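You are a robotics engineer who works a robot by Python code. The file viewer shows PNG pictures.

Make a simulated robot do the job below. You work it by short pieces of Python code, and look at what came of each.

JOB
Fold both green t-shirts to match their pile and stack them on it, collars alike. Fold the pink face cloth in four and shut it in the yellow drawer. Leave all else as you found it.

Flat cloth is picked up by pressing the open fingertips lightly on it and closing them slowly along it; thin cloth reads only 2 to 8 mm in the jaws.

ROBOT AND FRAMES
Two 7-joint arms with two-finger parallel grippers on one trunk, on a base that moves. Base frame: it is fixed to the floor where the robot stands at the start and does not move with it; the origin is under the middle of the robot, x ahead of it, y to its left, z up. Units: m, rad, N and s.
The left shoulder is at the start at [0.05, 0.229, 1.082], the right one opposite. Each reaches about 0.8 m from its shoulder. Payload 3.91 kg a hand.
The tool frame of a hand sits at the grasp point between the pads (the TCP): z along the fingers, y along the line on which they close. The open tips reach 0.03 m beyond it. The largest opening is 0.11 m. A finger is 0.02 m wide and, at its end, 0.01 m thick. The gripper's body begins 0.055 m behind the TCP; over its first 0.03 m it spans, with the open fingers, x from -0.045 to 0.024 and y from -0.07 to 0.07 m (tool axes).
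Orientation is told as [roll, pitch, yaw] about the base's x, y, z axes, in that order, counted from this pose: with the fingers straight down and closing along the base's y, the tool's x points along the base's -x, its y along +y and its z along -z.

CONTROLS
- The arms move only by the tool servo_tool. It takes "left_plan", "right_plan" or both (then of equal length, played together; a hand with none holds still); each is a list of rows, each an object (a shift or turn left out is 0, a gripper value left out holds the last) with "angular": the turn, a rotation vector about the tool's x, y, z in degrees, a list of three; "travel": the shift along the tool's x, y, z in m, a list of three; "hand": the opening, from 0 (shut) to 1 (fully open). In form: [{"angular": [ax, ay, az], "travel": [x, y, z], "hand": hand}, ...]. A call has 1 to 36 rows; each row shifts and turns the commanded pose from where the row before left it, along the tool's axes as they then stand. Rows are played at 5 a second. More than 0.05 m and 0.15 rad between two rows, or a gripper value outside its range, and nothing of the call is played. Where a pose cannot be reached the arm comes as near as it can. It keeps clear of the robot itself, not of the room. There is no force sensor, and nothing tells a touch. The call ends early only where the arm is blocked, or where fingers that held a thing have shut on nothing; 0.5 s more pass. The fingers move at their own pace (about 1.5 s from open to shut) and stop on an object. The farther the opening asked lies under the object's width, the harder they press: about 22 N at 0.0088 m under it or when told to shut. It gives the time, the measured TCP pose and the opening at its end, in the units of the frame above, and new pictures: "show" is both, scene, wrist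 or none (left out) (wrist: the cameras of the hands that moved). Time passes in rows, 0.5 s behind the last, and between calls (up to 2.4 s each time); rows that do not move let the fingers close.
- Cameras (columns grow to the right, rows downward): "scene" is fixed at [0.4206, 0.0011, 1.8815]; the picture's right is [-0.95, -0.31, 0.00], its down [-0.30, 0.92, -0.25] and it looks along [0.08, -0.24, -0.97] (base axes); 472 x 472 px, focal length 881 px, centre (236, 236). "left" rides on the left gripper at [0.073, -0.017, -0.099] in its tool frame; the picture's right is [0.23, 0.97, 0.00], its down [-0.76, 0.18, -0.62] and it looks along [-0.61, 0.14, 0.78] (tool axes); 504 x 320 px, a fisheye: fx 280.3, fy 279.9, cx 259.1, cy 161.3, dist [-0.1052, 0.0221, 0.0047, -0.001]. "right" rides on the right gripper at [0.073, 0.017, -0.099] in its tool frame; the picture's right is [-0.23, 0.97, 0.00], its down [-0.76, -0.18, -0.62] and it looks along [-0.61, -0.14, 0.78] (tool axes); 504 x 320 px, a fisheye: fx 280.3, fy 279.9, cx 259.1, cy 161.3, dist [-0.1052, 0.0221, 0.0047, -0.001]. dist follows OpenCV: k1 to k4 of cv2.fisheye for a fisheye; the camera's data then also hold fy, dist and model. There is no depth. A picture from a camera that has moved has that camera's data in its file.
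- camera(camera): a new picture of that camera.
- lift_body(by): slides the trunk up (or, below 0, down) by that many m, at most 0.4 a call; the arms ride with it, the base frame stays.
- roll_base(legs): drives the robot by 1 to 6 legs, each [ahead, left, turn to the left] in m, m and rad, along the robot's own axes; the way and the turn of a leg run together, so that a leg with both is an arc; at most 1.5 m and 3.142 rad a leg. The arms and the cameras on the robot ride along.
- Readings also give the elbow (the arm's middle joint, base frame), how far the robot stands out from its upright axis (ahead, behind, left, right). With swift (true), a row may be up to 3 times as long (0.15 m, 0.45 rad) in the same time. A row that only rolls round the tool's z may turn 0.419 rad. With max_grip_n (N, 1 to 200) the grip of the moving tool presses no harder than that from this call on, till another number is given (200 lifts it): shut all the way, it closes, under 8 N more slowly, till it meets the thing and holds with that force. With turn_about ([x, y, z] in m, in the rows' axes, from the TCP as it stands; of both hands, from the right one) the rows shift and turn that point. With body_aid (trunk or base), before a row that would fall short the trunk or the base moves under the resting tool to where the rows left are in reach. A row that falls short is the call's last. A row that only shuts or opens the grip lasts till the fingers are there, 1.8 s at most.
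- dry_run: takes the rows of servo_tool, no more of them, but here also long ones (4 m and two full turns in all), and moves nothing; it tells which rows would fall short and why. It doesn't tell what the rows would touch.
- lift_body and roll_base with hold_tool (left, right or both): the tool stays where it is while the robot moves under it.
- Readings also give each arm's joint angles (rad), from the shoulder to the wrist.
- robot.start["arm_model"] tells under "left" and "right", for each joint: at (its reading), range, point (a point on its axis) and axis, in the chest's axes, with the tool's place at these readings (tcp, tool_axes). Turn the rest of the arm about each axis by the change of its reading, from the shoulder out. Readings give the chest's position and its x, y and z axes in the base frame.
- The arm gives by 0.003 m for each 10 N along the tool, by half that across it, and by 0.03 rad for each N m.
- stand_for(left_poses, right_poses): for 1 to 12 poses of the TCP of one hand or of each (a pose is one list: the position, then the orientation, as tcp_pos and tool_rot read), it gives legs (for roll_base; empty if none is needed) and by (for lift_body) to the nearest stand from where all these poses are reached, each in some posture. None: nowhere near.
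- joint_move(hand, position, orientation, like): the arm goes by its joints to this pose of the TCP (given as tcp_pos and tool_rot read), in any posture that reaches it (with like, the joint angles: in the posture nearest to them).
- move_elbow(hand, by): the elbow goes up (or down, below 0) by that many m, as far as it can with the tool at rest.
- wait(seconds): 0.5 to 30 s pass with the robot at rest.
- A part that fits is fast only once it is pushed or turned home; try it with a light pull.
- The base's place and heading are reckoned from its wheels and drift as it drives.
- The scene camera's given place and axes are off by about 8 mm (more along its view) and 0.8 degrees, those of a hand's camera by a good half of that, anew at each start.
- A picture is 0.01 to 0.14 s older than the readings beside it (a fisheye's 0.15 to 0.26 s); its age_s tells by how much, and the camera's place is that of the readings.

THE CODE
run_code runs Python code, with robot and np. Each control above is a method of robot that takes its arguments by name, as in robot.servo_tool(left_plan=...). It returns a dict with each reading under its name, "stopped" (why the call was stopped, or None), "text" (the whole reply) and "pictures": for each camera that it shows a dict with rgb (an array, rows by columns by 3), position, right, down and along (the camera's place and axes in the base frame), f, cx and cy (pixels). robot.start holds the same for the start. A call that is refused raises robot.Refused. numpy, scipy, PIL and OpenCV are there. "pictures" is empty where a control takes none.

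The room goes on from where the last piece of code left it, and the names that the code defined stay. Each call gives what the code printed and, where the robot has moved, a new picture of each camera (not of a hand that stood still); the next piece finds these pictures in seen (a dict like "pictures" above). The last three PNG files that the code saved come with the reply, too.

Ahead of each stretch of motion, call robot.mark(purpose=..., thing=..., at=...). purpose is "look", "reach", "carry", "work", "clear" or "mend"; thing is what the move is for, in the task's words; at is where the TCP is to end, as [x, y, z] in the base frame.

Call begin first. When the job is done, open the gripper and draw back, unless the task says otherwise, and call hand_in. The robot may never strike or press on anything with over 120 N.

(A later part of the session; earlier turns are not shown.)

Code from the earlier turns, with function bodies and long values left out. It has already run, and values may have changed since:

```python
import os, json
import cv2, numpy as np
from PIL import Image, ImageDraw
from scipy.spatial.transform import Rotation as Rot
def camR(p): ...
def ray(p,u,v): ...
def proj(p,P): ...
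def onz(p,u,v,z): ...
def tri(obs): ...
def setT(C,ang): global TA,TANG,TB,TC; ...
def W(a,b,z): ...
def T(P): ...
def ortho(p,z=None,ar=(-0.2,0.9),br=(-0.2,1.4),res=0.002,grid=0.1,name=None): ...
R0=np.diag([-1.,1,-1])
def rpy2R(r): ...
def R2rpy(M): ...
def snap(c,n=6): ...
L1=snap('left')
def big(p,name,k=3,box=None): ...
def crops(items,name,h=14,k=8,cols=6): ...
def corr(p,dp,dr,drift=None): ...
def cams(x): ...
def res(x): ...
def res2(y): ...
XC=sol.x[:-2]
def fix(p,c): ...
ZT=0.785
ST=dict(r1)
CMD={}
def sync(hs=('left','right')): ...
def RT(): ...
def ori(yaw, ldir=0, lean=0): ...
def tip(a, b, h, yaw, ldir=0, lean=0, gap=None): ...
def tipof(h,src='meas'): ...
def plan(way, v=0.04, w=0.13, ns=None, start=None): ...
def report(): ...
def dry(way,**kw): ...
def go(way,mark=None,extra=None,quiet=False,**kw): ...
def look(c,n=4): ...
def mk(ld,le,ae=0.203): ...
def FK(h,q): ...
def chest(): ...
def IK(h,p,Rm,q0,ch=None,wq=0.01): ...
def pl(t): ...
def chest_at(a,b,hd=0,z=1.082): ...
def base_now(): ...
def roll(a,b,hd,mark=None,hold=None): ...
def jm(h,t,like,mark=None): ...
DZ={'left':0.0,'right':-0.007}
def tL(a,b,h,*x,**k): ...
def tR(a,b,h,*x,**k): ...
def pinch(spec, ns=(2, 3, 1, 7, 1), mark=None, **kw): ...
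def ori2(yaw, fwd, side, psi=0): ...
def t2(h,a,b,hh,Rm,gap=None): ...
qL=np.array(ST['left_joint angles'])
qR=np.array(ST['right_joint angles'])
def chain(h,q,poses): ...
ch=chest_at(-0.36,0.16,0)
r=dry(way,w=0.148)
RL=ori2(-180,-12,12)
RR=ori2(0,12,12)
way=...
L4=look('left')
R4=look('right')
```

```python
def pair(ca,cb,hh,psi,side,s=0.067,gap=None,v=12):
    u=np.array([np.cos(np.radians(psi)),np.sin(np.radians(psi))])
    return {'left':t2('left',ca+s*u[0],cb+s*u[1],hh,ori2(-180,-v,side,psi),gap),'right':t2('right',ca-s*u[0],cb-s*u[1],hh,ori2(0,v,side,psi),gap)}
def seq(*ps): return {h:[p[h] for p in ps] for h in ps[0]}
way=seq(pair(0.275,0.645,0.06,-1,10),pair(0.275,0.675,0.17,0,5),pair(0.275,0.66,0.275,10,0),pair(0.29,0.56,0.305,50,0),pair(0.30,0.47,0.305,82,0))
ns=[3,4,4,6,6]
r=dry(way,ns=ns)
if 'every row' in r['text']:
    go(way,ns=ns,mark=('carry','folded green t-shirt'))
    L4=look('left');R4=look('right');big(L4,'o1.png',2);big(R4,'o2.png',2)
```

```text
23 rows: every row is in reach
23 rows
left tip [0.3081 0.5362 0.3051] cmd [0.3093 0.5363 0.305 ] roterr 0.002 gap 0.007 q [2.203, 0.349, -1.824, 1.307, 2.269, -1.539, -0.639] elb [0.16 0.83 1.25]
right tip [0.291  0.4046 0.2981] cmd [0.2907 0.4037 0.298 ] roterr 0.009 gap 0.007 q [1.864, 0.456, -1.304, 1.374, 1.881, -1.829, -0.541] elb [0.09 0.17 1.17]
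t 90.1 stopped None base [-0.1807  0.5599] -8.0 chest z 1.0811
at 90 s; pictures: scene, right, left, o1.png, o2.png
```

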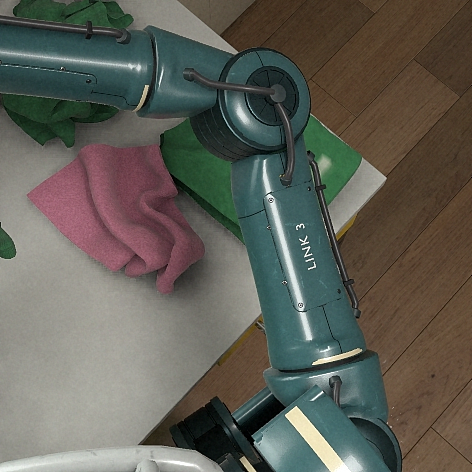

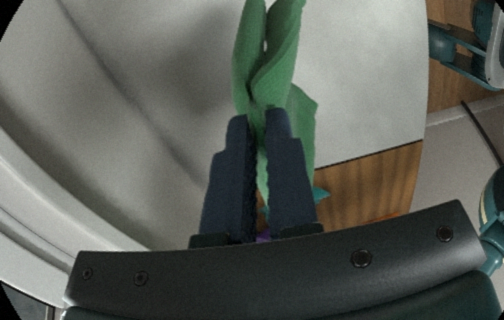

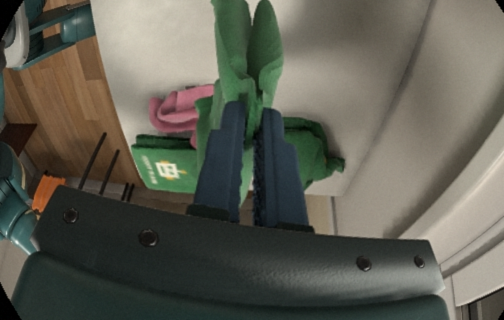

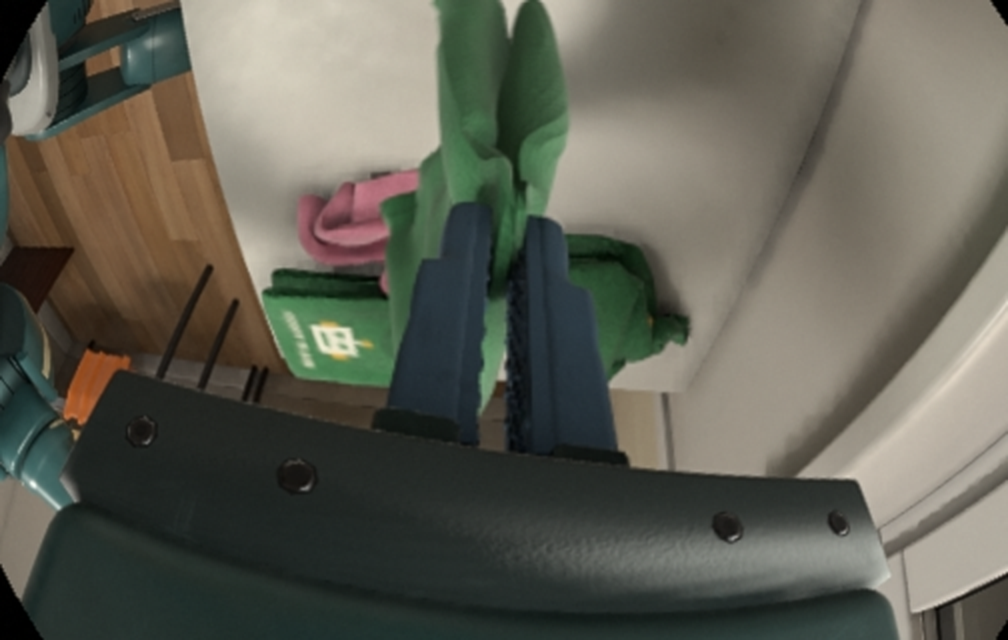

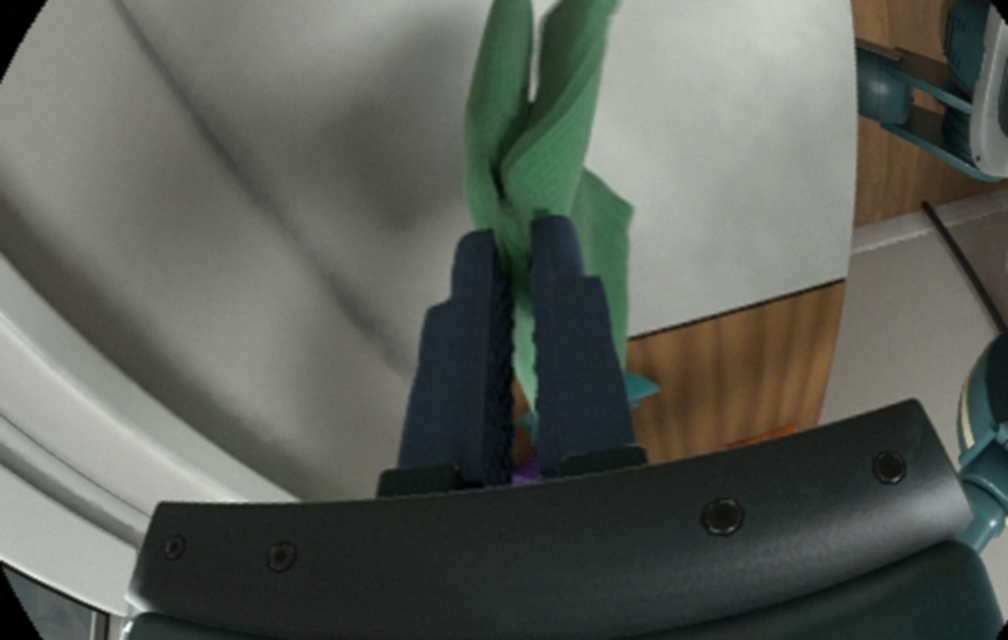

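```python
roll(-0.34,0.15,0,mark=('carry','folded green t-shirt',W(0.15,0.13,ZT+0.33)))
S4=look('scene');L4=look('left');R4=look('right');big(S4,'o1.png',2)
ortho(L4,z=0.818,ar=(-0.05,0.4),br=(-0.1,0.4),res=0.0007,grid=0.025,name='o2.png')
ortho(R4,z=0.818,ar=(-0.05,0.4),br=(-0.1,0.4),res=0.0007,grid=0.025,name='o3.png')
```

```text
left tip [0.1466 0.1948 0.3049] cmd [0.1466 0.1948 0.3049] roterr 0.000 gap 0.0067 q [2.203, 0.349, -1.824, 1.309, 2.269, -1.539, -0.639] elb [-0.04  0.47  1.25]
right tip [0.1476 0.0627 0.2978] cmd [0.1476 0.0627 0.2978] roterr 0.000 gap 0.007 q [1.862, 0.457, -1.302, 1.37, 1.885, -1.827, -0.539] elb [-0.02 -0.2   1.17]
t 94.6 stopped None base [-0.3359  0.1516] -0.4 chest z 1.0813
at 95 s; pictures: scene, right, left, o1.png, o2.png, o3.png
```

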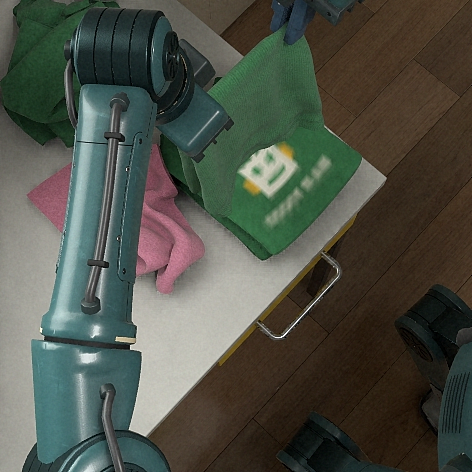

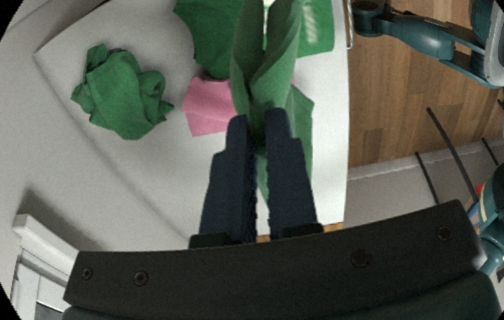

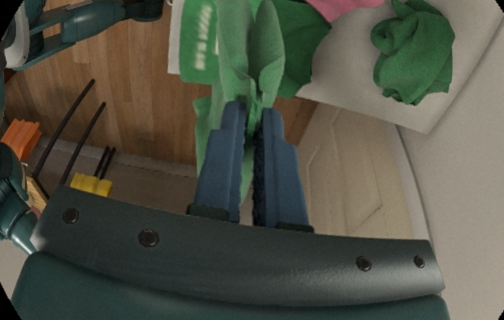

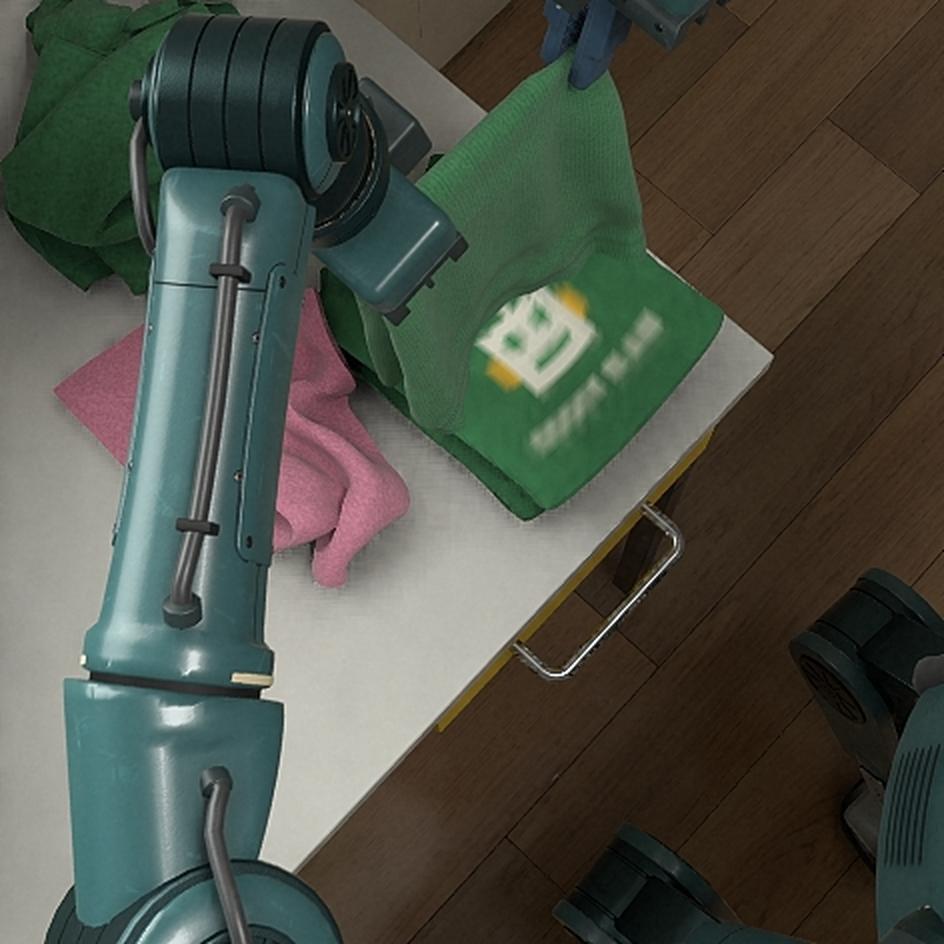

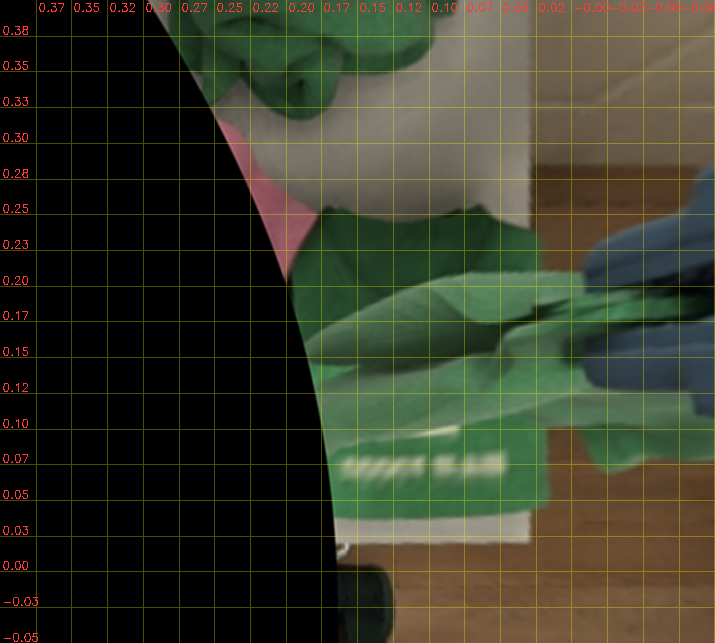

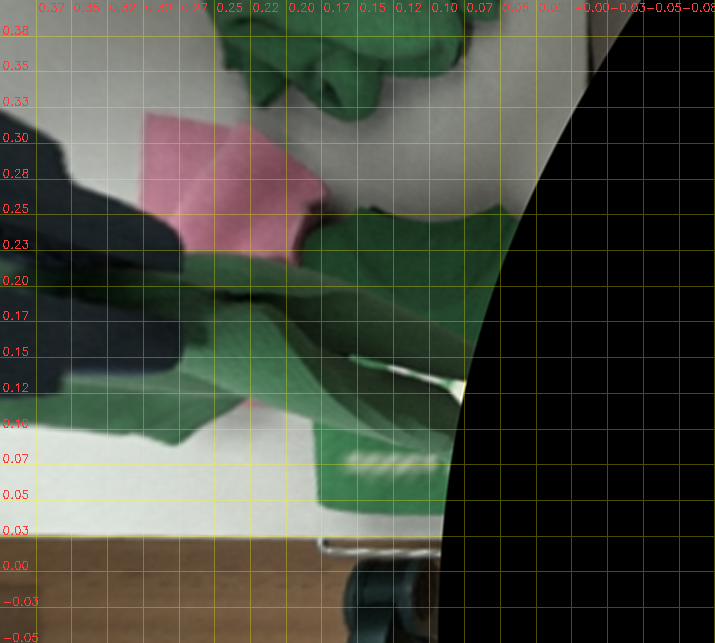

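```python
def rebase(da,db,dang=0):
    global XC
    d=da*TA+db*TB;setT(TC+d,TANG+dang);XC[18:20]+=d
rebase(0.009,0.001)
S4=look('scene')
X,e=tri([(S4,322,122),(L4,196,100)]);print(T(X)-[0,0,ZT],e)
X,e=tri([(S4,218,214),(R4,314,100)]);print(T(X)-[0,0,ZT],e)
for h in ('left','right'): print(tipof(h),proj(S4,np.array(ST[h+'_tcp_pos'])+0.03*CMD[h][1][:,2]))
big(S4,'o1.png',5,(150,10,350,240));big(L4,'o2.png',5,(160,0,340,220));big(R4,'o3.png',5,(180,0,360,220))
```

```text
[0.0837 0.0466 0.1221] [0.0044, 0.0044]
[0.0944 0.2053 0.1157] [0.0071, 0.0071]
[0.1376 0.1938 0.3049] [194.5707 123.5865]
[0.1386 0.0617 0.2978] [286.2766  33.9479]
at 95 s; pictures: o1.png, o2.png, o3.png
```

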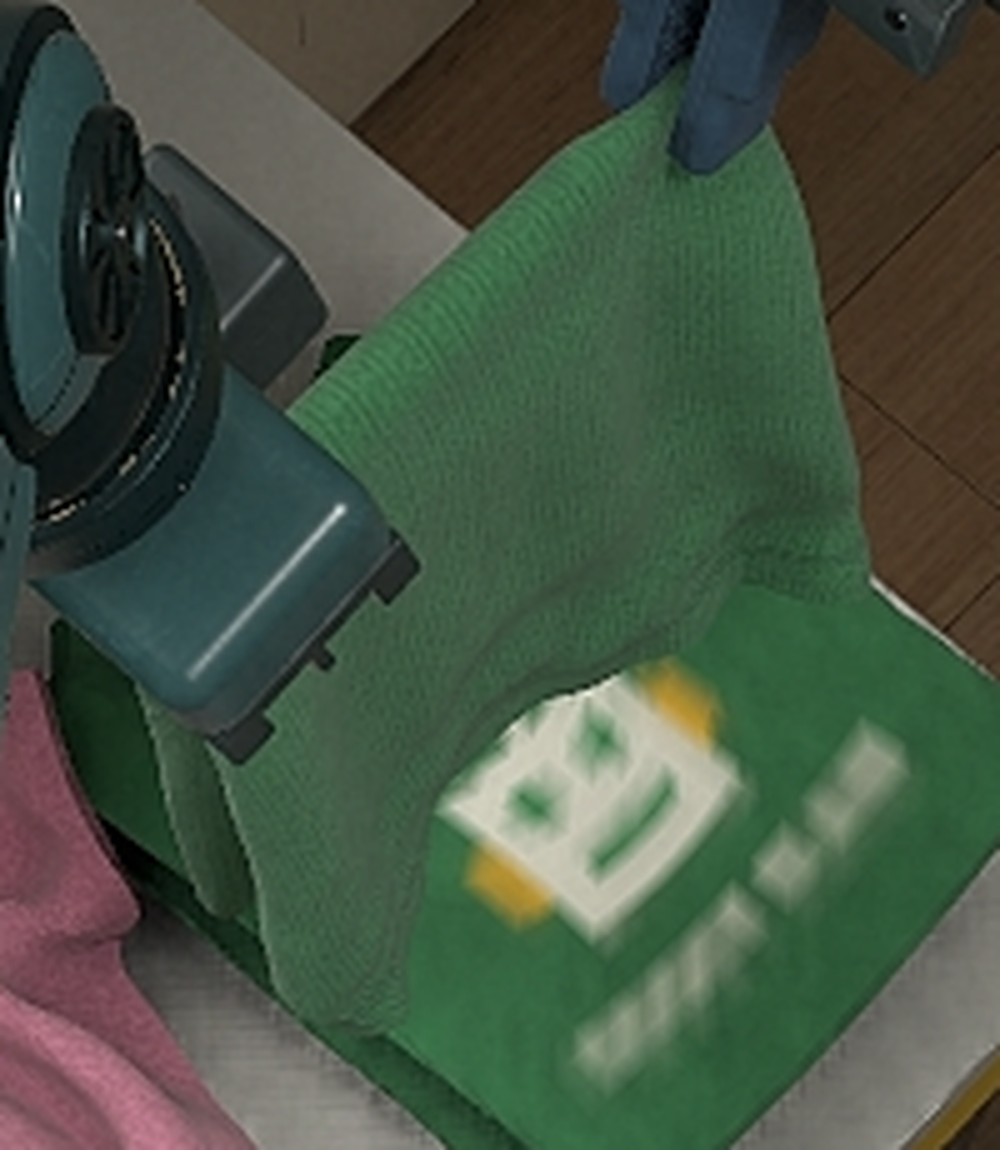

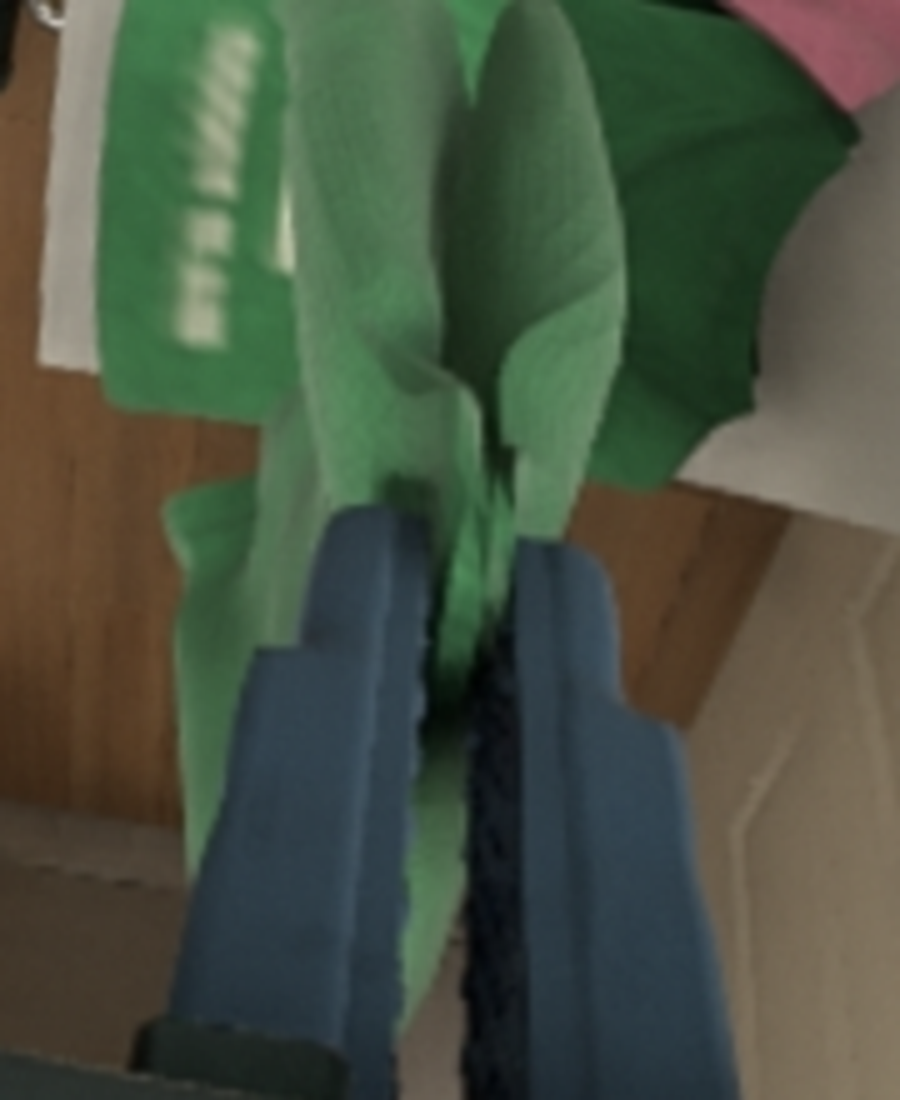

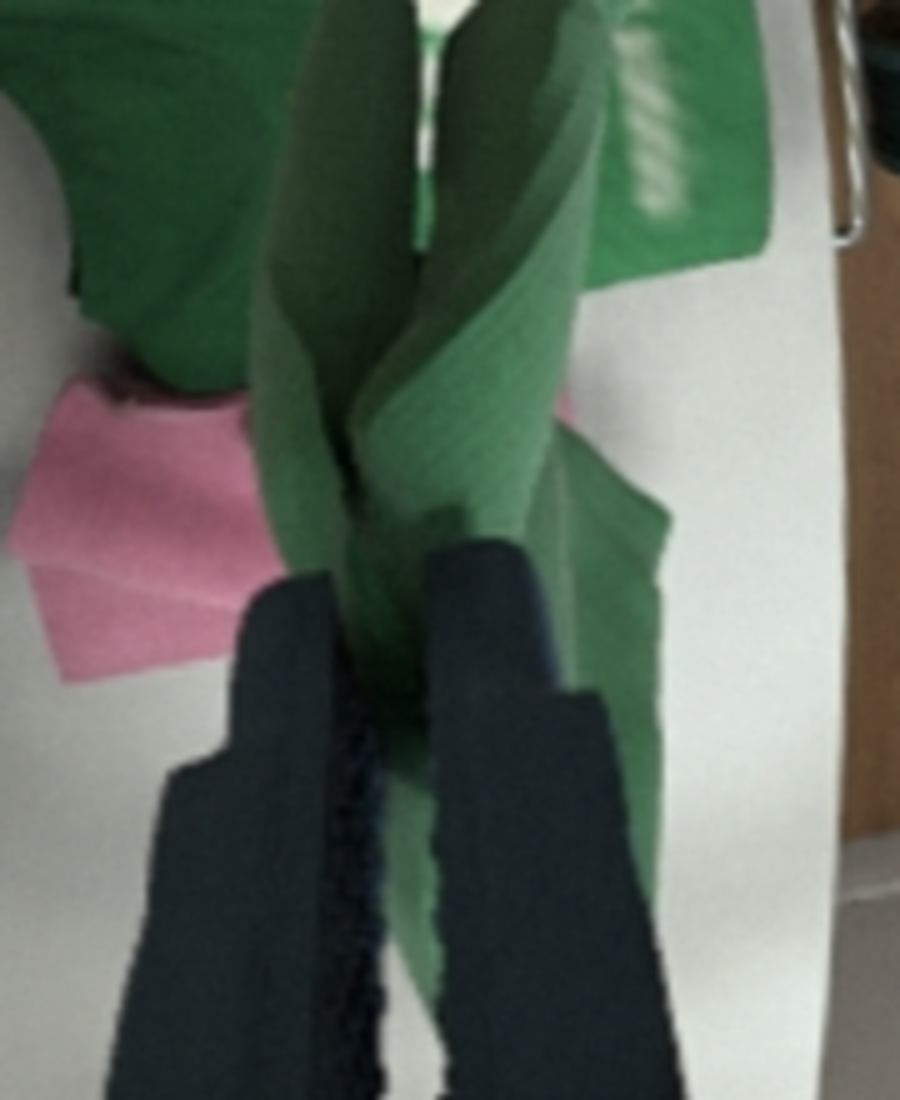

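```python
way=seq(pair(0.24,0.098,0.275,90,6),pair(0.272,0.092,0.232,90,10),pair(0.225,0.094,0.217,90,12),pair(0.165,0.098,0.193,90,18))
ns=[4,3,3,3]
wayf=seq(pair(0.11,0.101,0.135,90,28),pair(0.052,0.102,0.055,90,40))
print(RT().T@way['left'][0][1][:,2])
```

```text
[-0.1022 -0.2079 -0.9728]
at 95 s; pictures: none, as the robot has not moved
```

```python
way=seq(pair(0.24,0.098,0.275,90,-6),pair(0.272,0.092,0.232,90,-10),pair(0.225,0.094,0.217,90,-12),pair(0.165,0.098,0.193,90,-18))
wayf=seq(pair(0.11,0.101,0.135,90,-28),pair(0.052,0.102,0.055,90,-38))
r=dry({h:way[h]+wayf[h] for h in way},ns=ns+[4,5])
if 'every row' in r['text']:
    go(way,ns=ns,mark=('carry','folded green t-shirt onto the pile'))
    S4=look('scene');L4=look('left');R4=look('right');big(S4,'o1.png',2);big(L4,'o2.png',2);big(R4,'o3.png',2)
```

```text
22 rows: every row is in reach
13 rows
left tip [0.1652 0.1657 0.193 ] cmd [0.165 0.165 0.193] roterr 0.003 gap 0.0067 q [2.157, 0.358, -2.002, 1.66, 1.895, -1.03, -0.4] elb [-0.04  0.47  1.24]
right tip [0.1652 0.0316 0.1862] cmd [0.165 0.031 0.186] roterr 0.004 gap 0.0067 q [1.676, 0.705, -1.401, 1.784, 1.529, -1.452, -0.517] elb [-0.05 -0.27  1.11]
t 98.1 stopped None base [-0.3448  0.1507] -0.4 chest z 1.0808
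at 98 s; pictures: scene, right, left, o1.png, o2.png, o3.png
```

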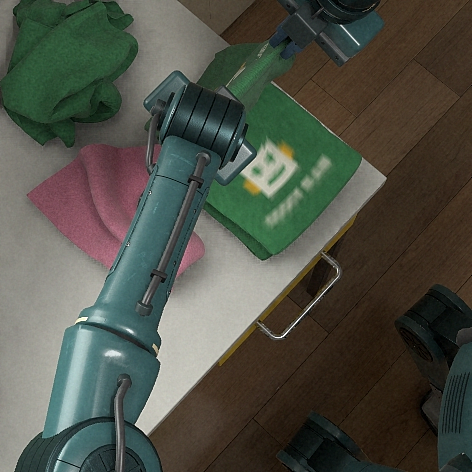

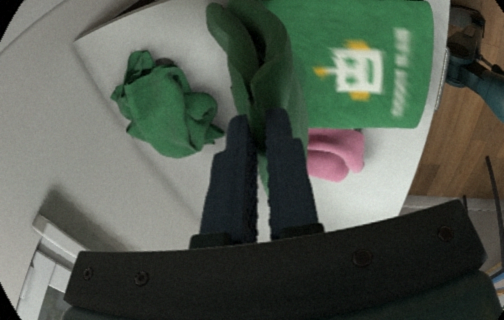

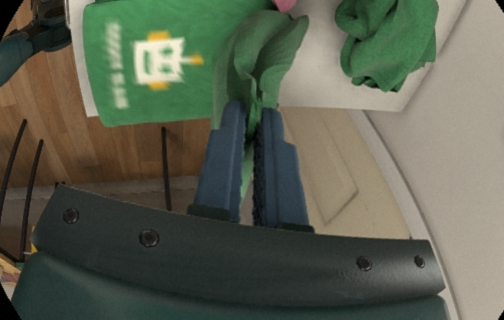

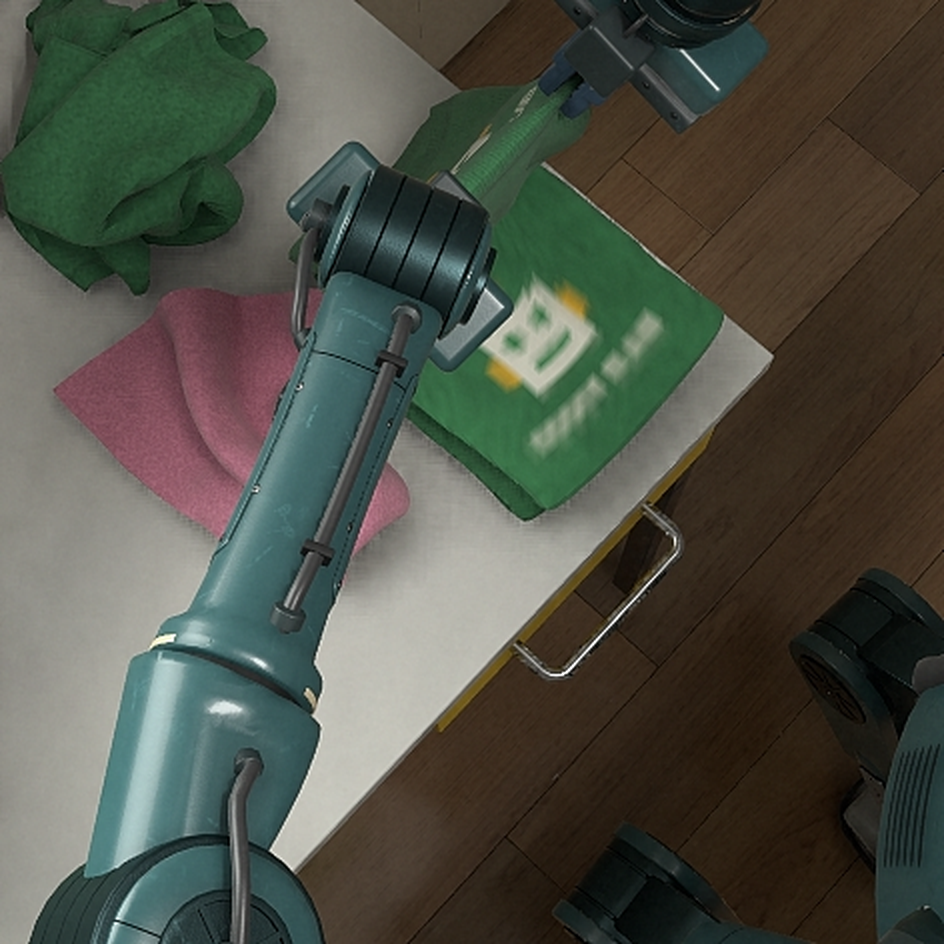

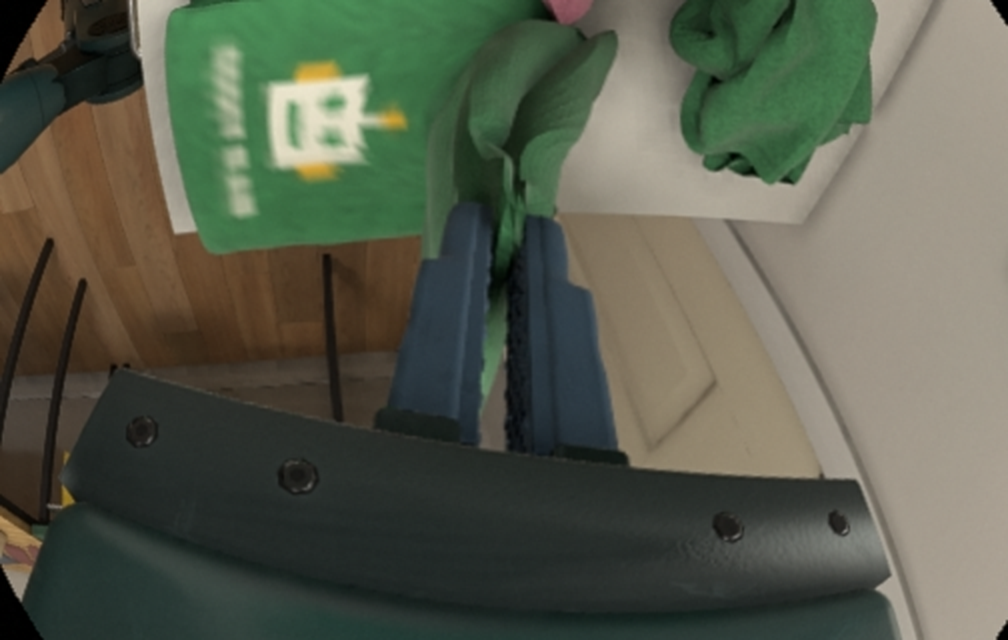

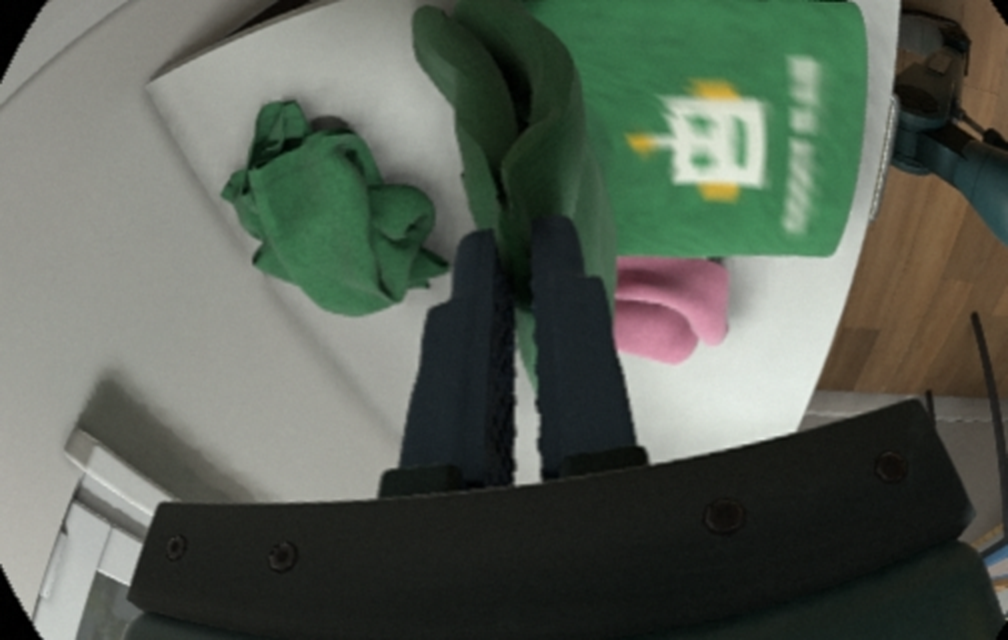

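```python
wayf=seq(pair(0.108,0.100,0.135,90,-28),pair(0.052,0.100,0.058,90,-38))
go(wayf,ns=[4,5])
S4=look('scene');L4=look('left');R4=look('right');big(L4,'o2.png',2);big(R4,'o3.png',2)
ortho(S4,z=0.835,ar=(-0.05,0.35),br=(-0.05,0.35),res=0.0005,grid=0.05,name='o1.png')
```

```text
9 rows
left tip [0.0523 0.1671 0.0583] cmd [0.052 0.167 0.058] roterr 0.004 gap 0.0067 q [2.032, 0.236, -2.243, 2.316, 0.745, -1.068, 0.773] elb [-0.02  0.44  1.21]
right tip [0.0523 0.0334 0.051 ] cmd [0.052 0.033 0.051] roterr 0.006 gap 0.0067 q [1.339, 0.915, -1.676, 2.464, 0.586, -1.297, 0.037] elb [-0.1  -0.31  1.03]
t 100.7 stopped None base [-0.3448  0.1507] -0.4 chest z 1.0812
at 101 s; pictures: scene, right, left, o2.png, o3.png, o1.png
```

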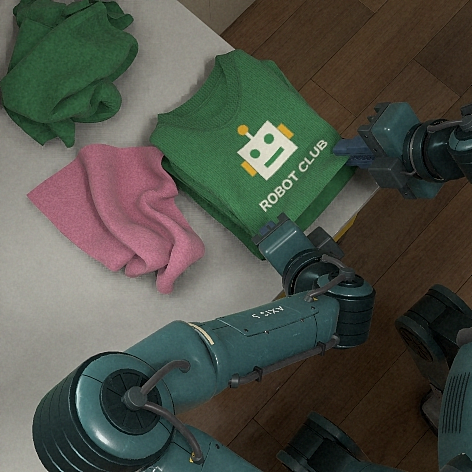

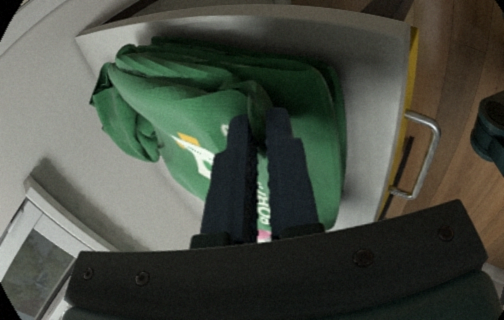

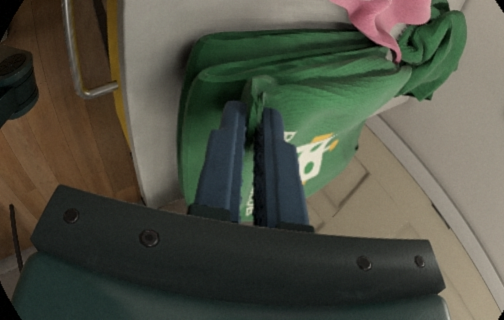

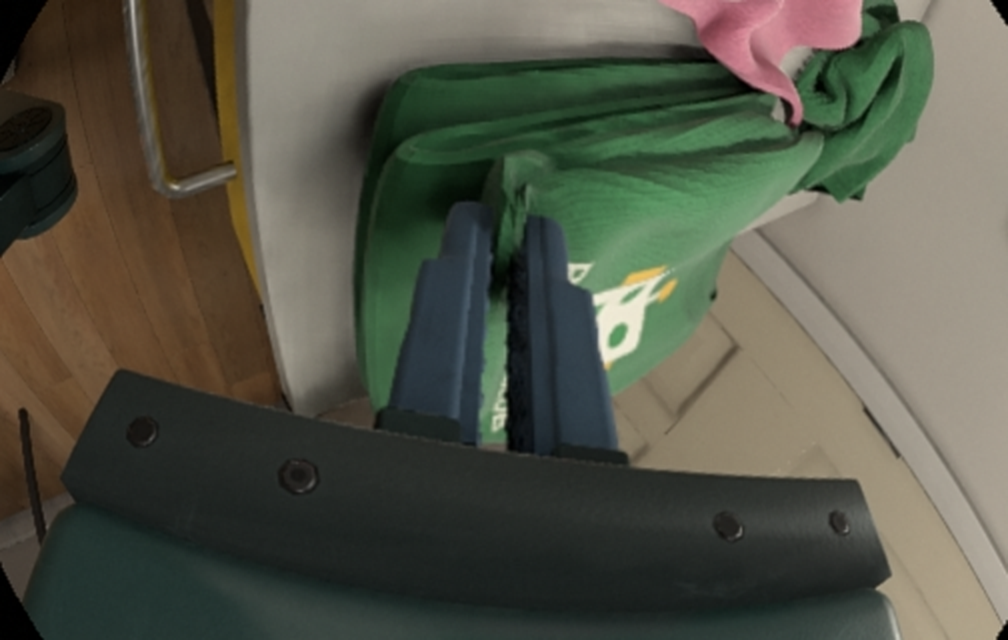

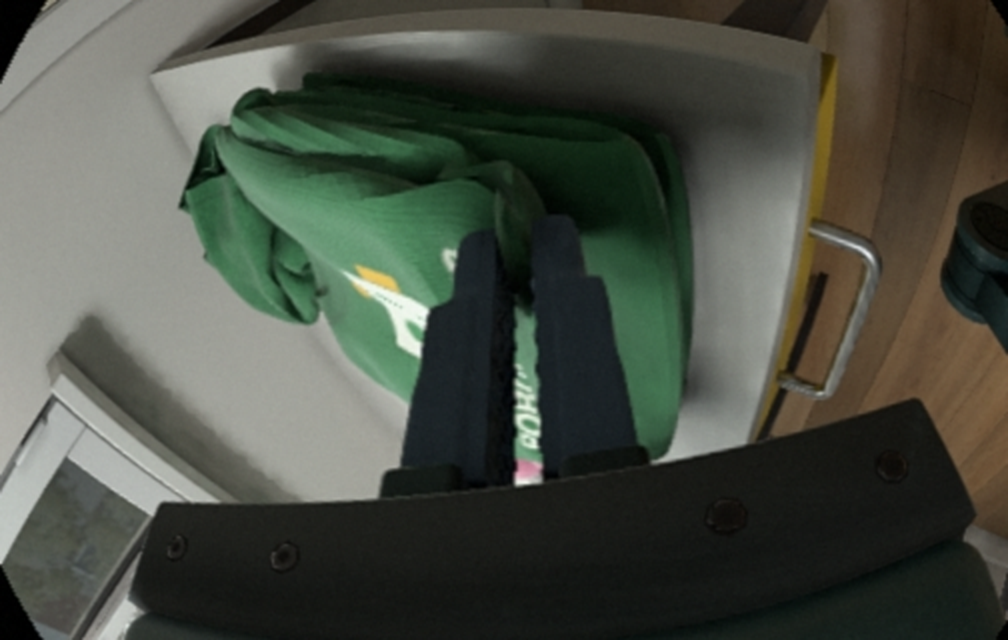

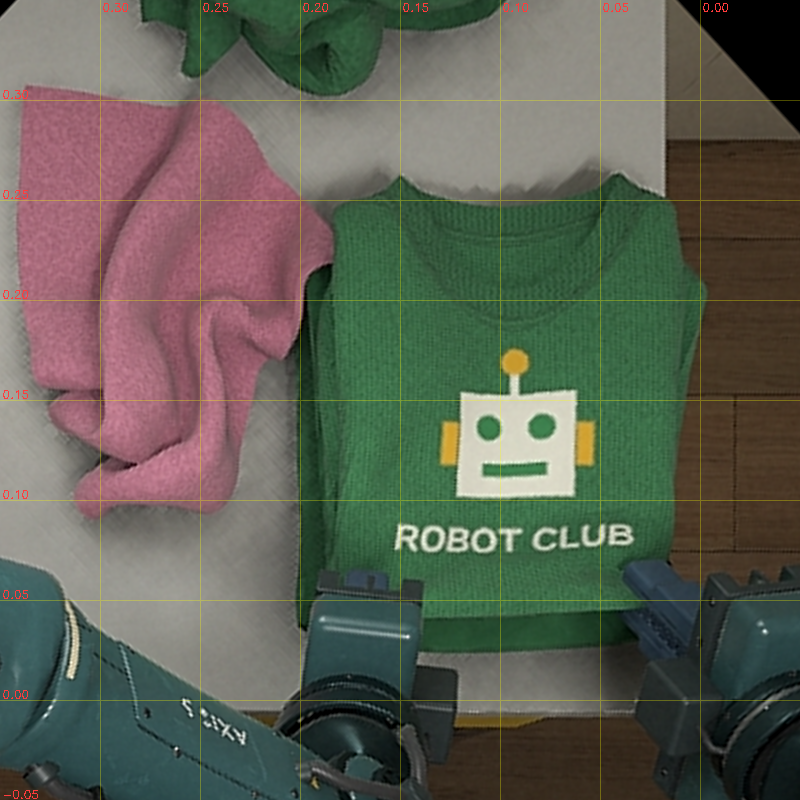

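```python
way=seq(pair(0.038,0.103,0.052,90,-38))
go(way,ns=[3],quiet=True)
way=seq(pair(0.036,0.103,0.058,90,-36,gap=0.035),pair(0.012,0.103,0.095,90,-28,s=0.075,gap=0.04))
r=dry(way,ns=[4,3])
if 'every row' in r['text']:
    go(way,ns=[4,3],mark=('clear','folded green t-shirt on the pile'))
S4=look('scene');L4=look('left');R4=look('right');big(L4,'o2.png',2);big(R4,'o3.png',2)
ortho(S4,z=0.84,ar=(-0.05,0.35),br=(-0.05,0.35),res=0.0005,grid=0.05,name='o1.png')
```

```text
7 rows: right hand would fall short: row 7 (row 7: joint 4 at its end (1 is at the shoulder); short by 0.022 m and 0.035 rad; the last pose is in reach with the trunk moved by 0.05 m; with body_aid the robot looks for a place from which the rows are in reach)
at 102 s; pictures: scene, right, left, o2.png, o3.png, o1.png
```

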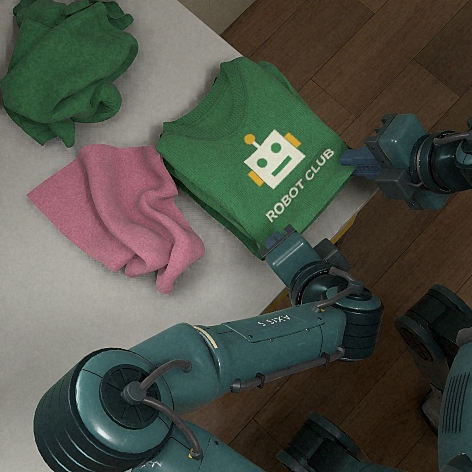

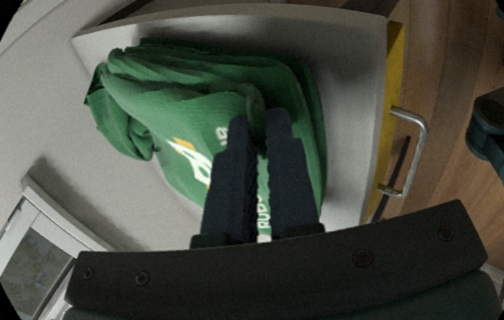

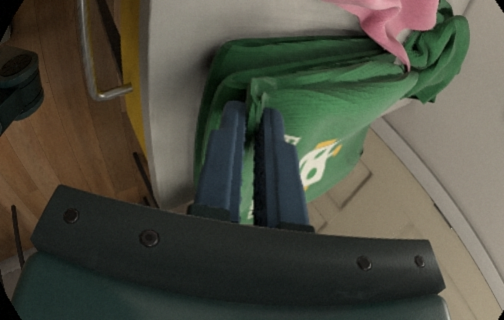

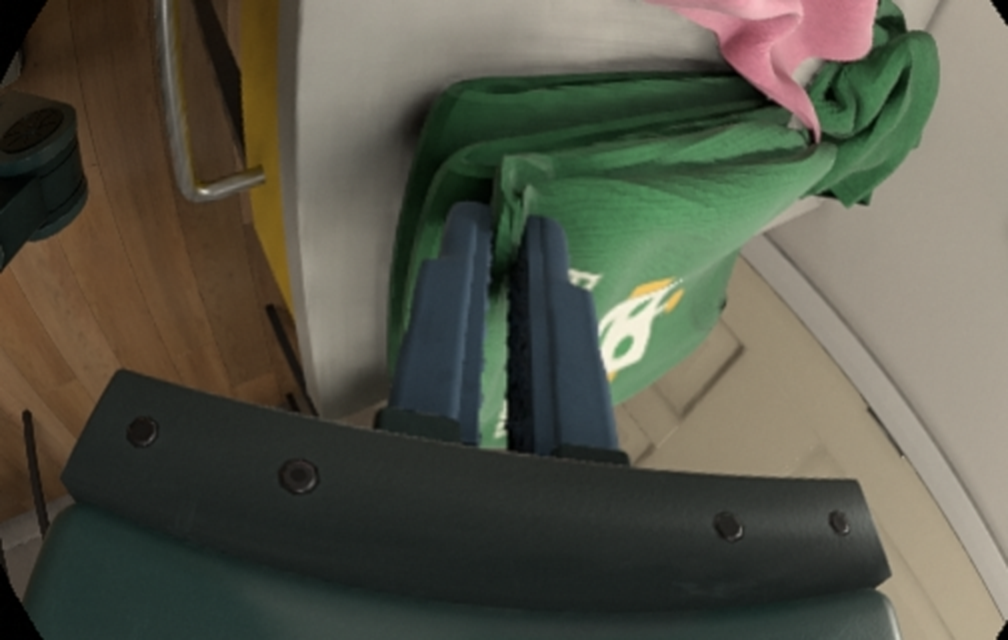

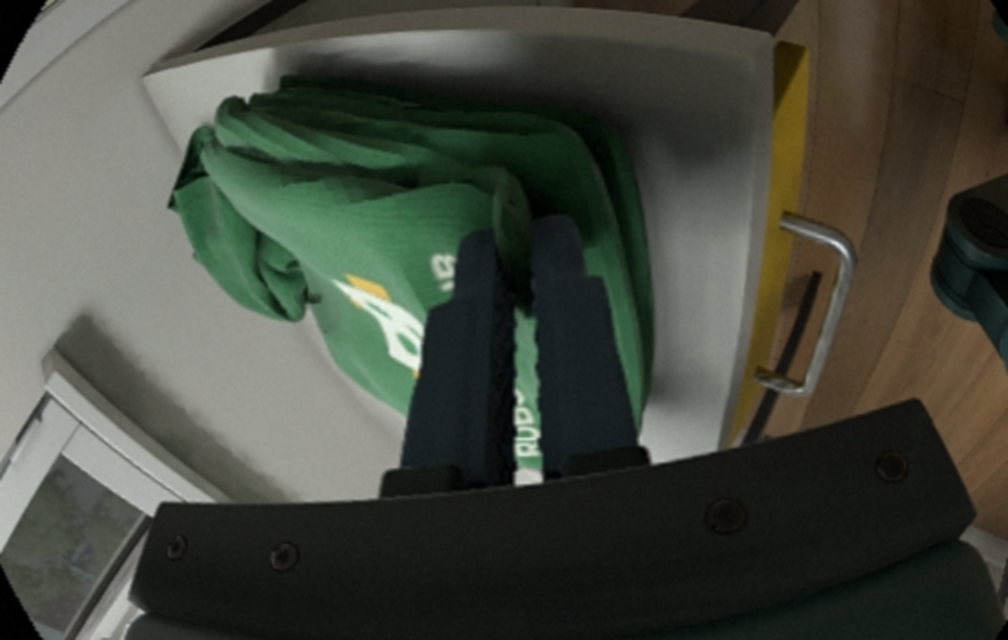

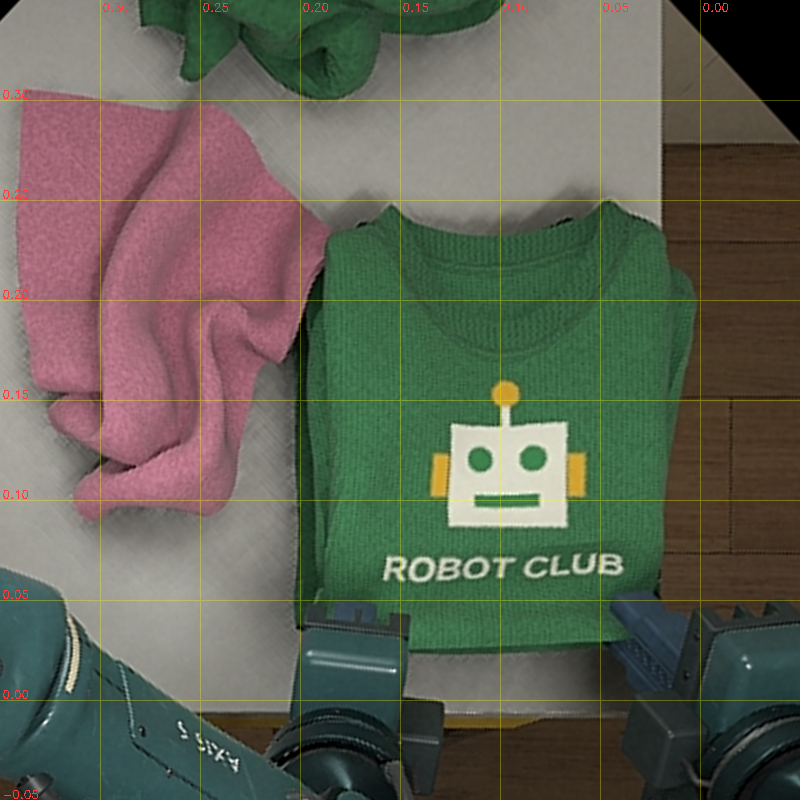

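```python
way=seq(pair(0.036,0.103,0.058,90,-34,gap=0.035),pair(0.022,0.103,0.085,90,-20,s=0.075,gap=0.04),pair(0.03,0.103,0.15,90,-5,s=0.10,gap=0.05))
r=dry(way,ns=[4,3,3])
if 'every row' in r['text']:
    go(way,ns=[4,3,3],mark=('clear','folded green t-shirt on the pile'))
S4=look('scene');L4=look('left');R4=look('right');big(L4,'o2.png',2);big(R4,'o3.png',2)
ortho(S4,z=0.84,ar=(-0.05,0.55),br=(-0.05,0.35),res=0.0005,grid=0.05,name='o1.png')
```

```text
10 rows: every row is in reach
10 rows
left tip [0.0301 0.2042 0.1504] cmd [0.03  0.203 0.15 ] roterr 0.004 gap 0.05 q [2.234, 0.539, -2.059, 2.089, 1.984, -0.997, -0.227] elb [-0.07  0.52  1.24]
right tip [0.0292 0.0031 0.1437] cmd [0.03  0.003 0.143] roterr 0.006 gap 0.05 q [1.607, 0.937, -1.389, 2.175, 1.7, -1.506, -0.339] elb [-0.1  -0.32  1.09]
t 105.0 stopped None base [-0.3449  0.1507] -0.4 chest z 1.0818
at 105 s; pictures: scene, right, left, o2.png, o3.png, o1.png
```

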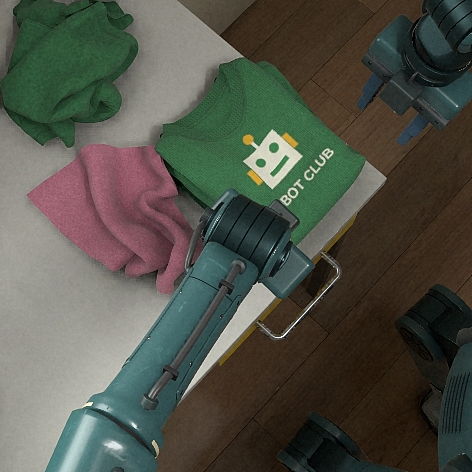

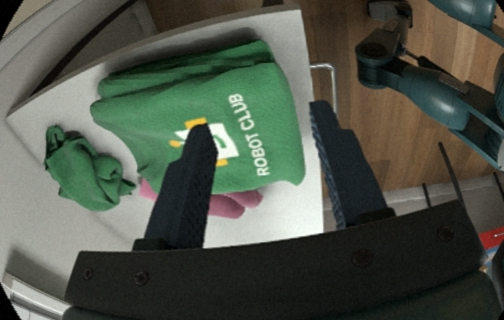

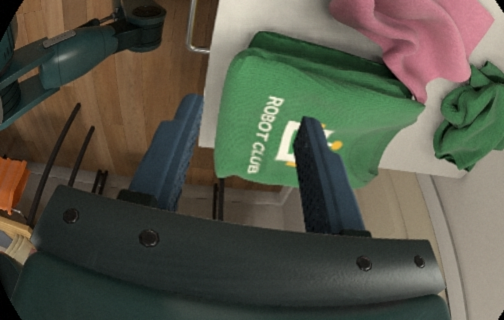

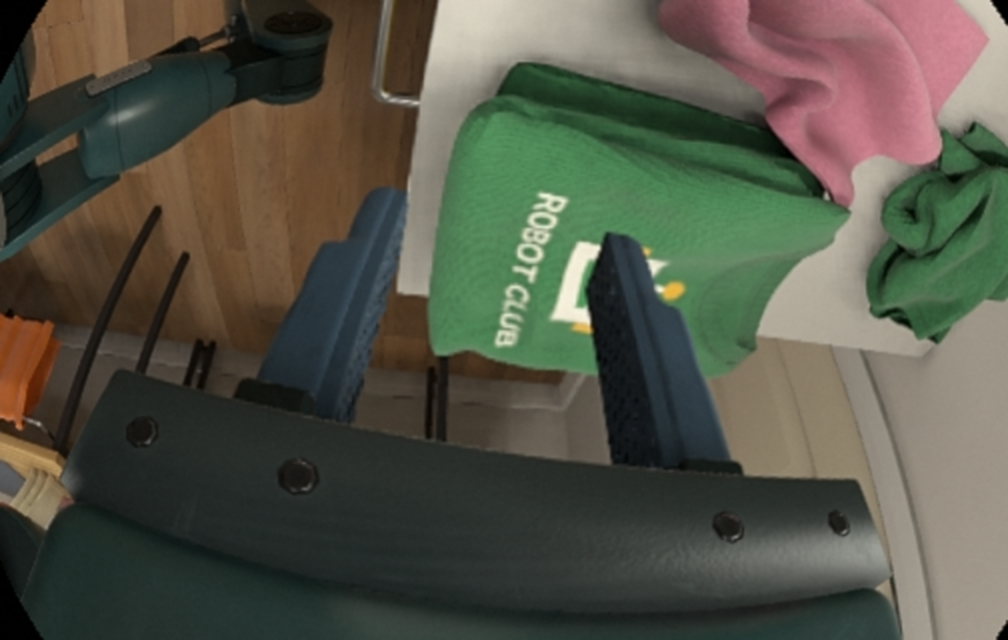

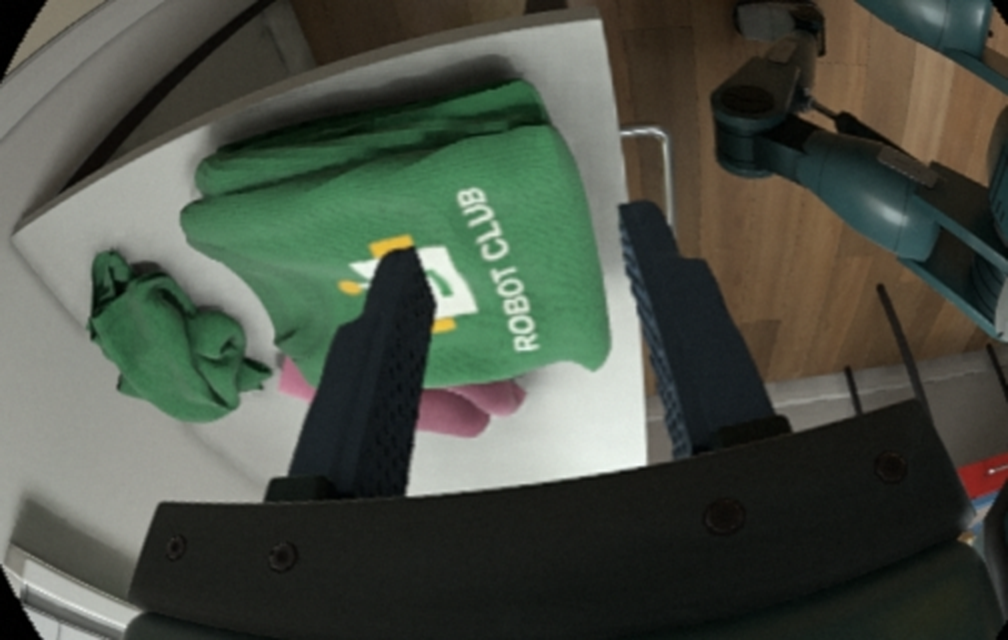

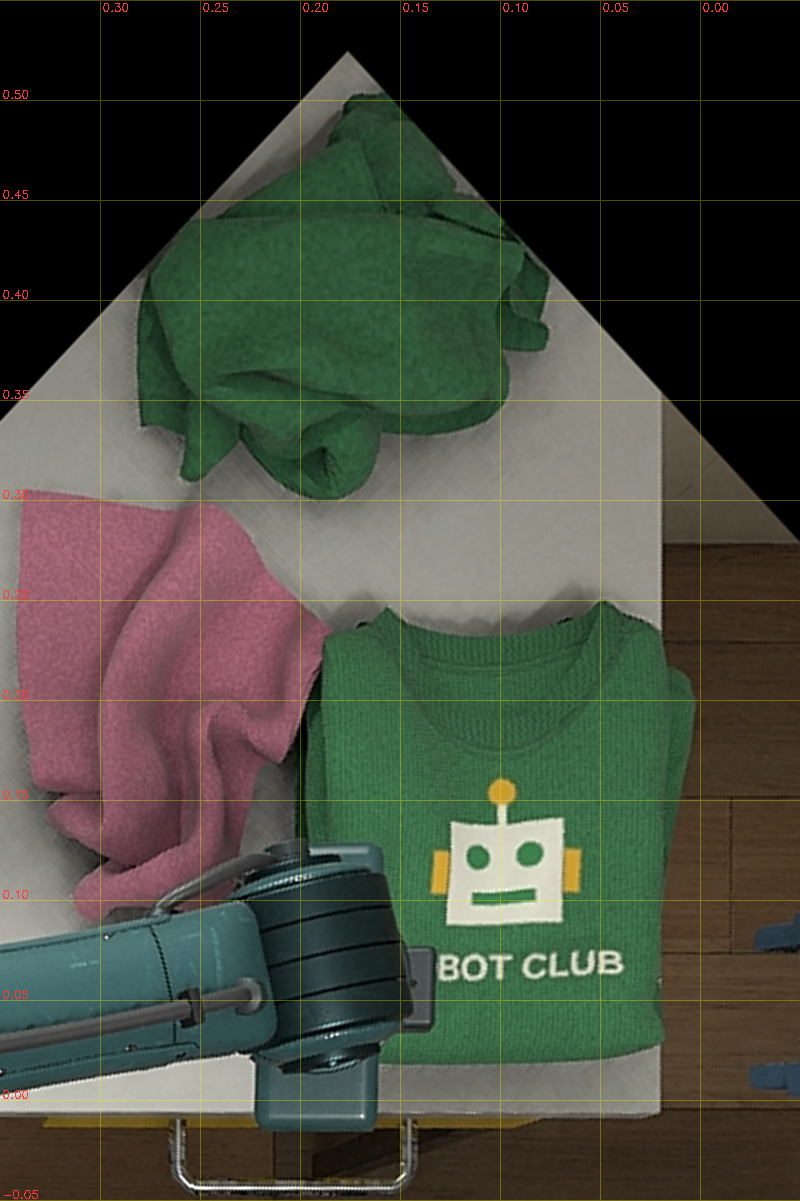

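```python
S5=look('scene',16)
def enh(p,name,k,box,gain=2.0):
    im=Image.fromarray(p['rgb']).crop(box);im=im.resize((im.width*k,im.height*k),Image.LANCZOS)
    a=np.asarray(im).astype(float);a=np.clip(a*gain,0,255).astype(np.uint8);Image.fromarray(a).save(name)
enh(S5,'o1.png',7,(0,0,155,160),2.2)
print(sorted(os.listdir('pics'))[-30:])
enh(L1,'o2.png',8,(0,95,90,215),1.8);enh(look('right',12),'o3.png',9,(30,110,150,225),1.8)
```

```text
['387_scene.json', '387_scene.png', '388_scene.json', '388_scene.png', '389_scene.json', '389_scene.png', '390_scene.json', '390_scene.png', '391_scene.json', '391_scene.png', '392_scene.json', '392_scene.png', '393_scene.json', '393_scene.png', '394_scene.json', '394_scene.png', '395_scene.json', '395_scene.png', '396_scene.json', '396_scene.png', '397_scene.json', '397_scene.png', '398_scene.json', '398_scene.png', '399_scene.json', '399_scene.png', '400_scene.json', '400_scene.png', '401_scene.json', '401_scene.png']
at 105 s; pictures: o1.png, o2.png, o3.png
```

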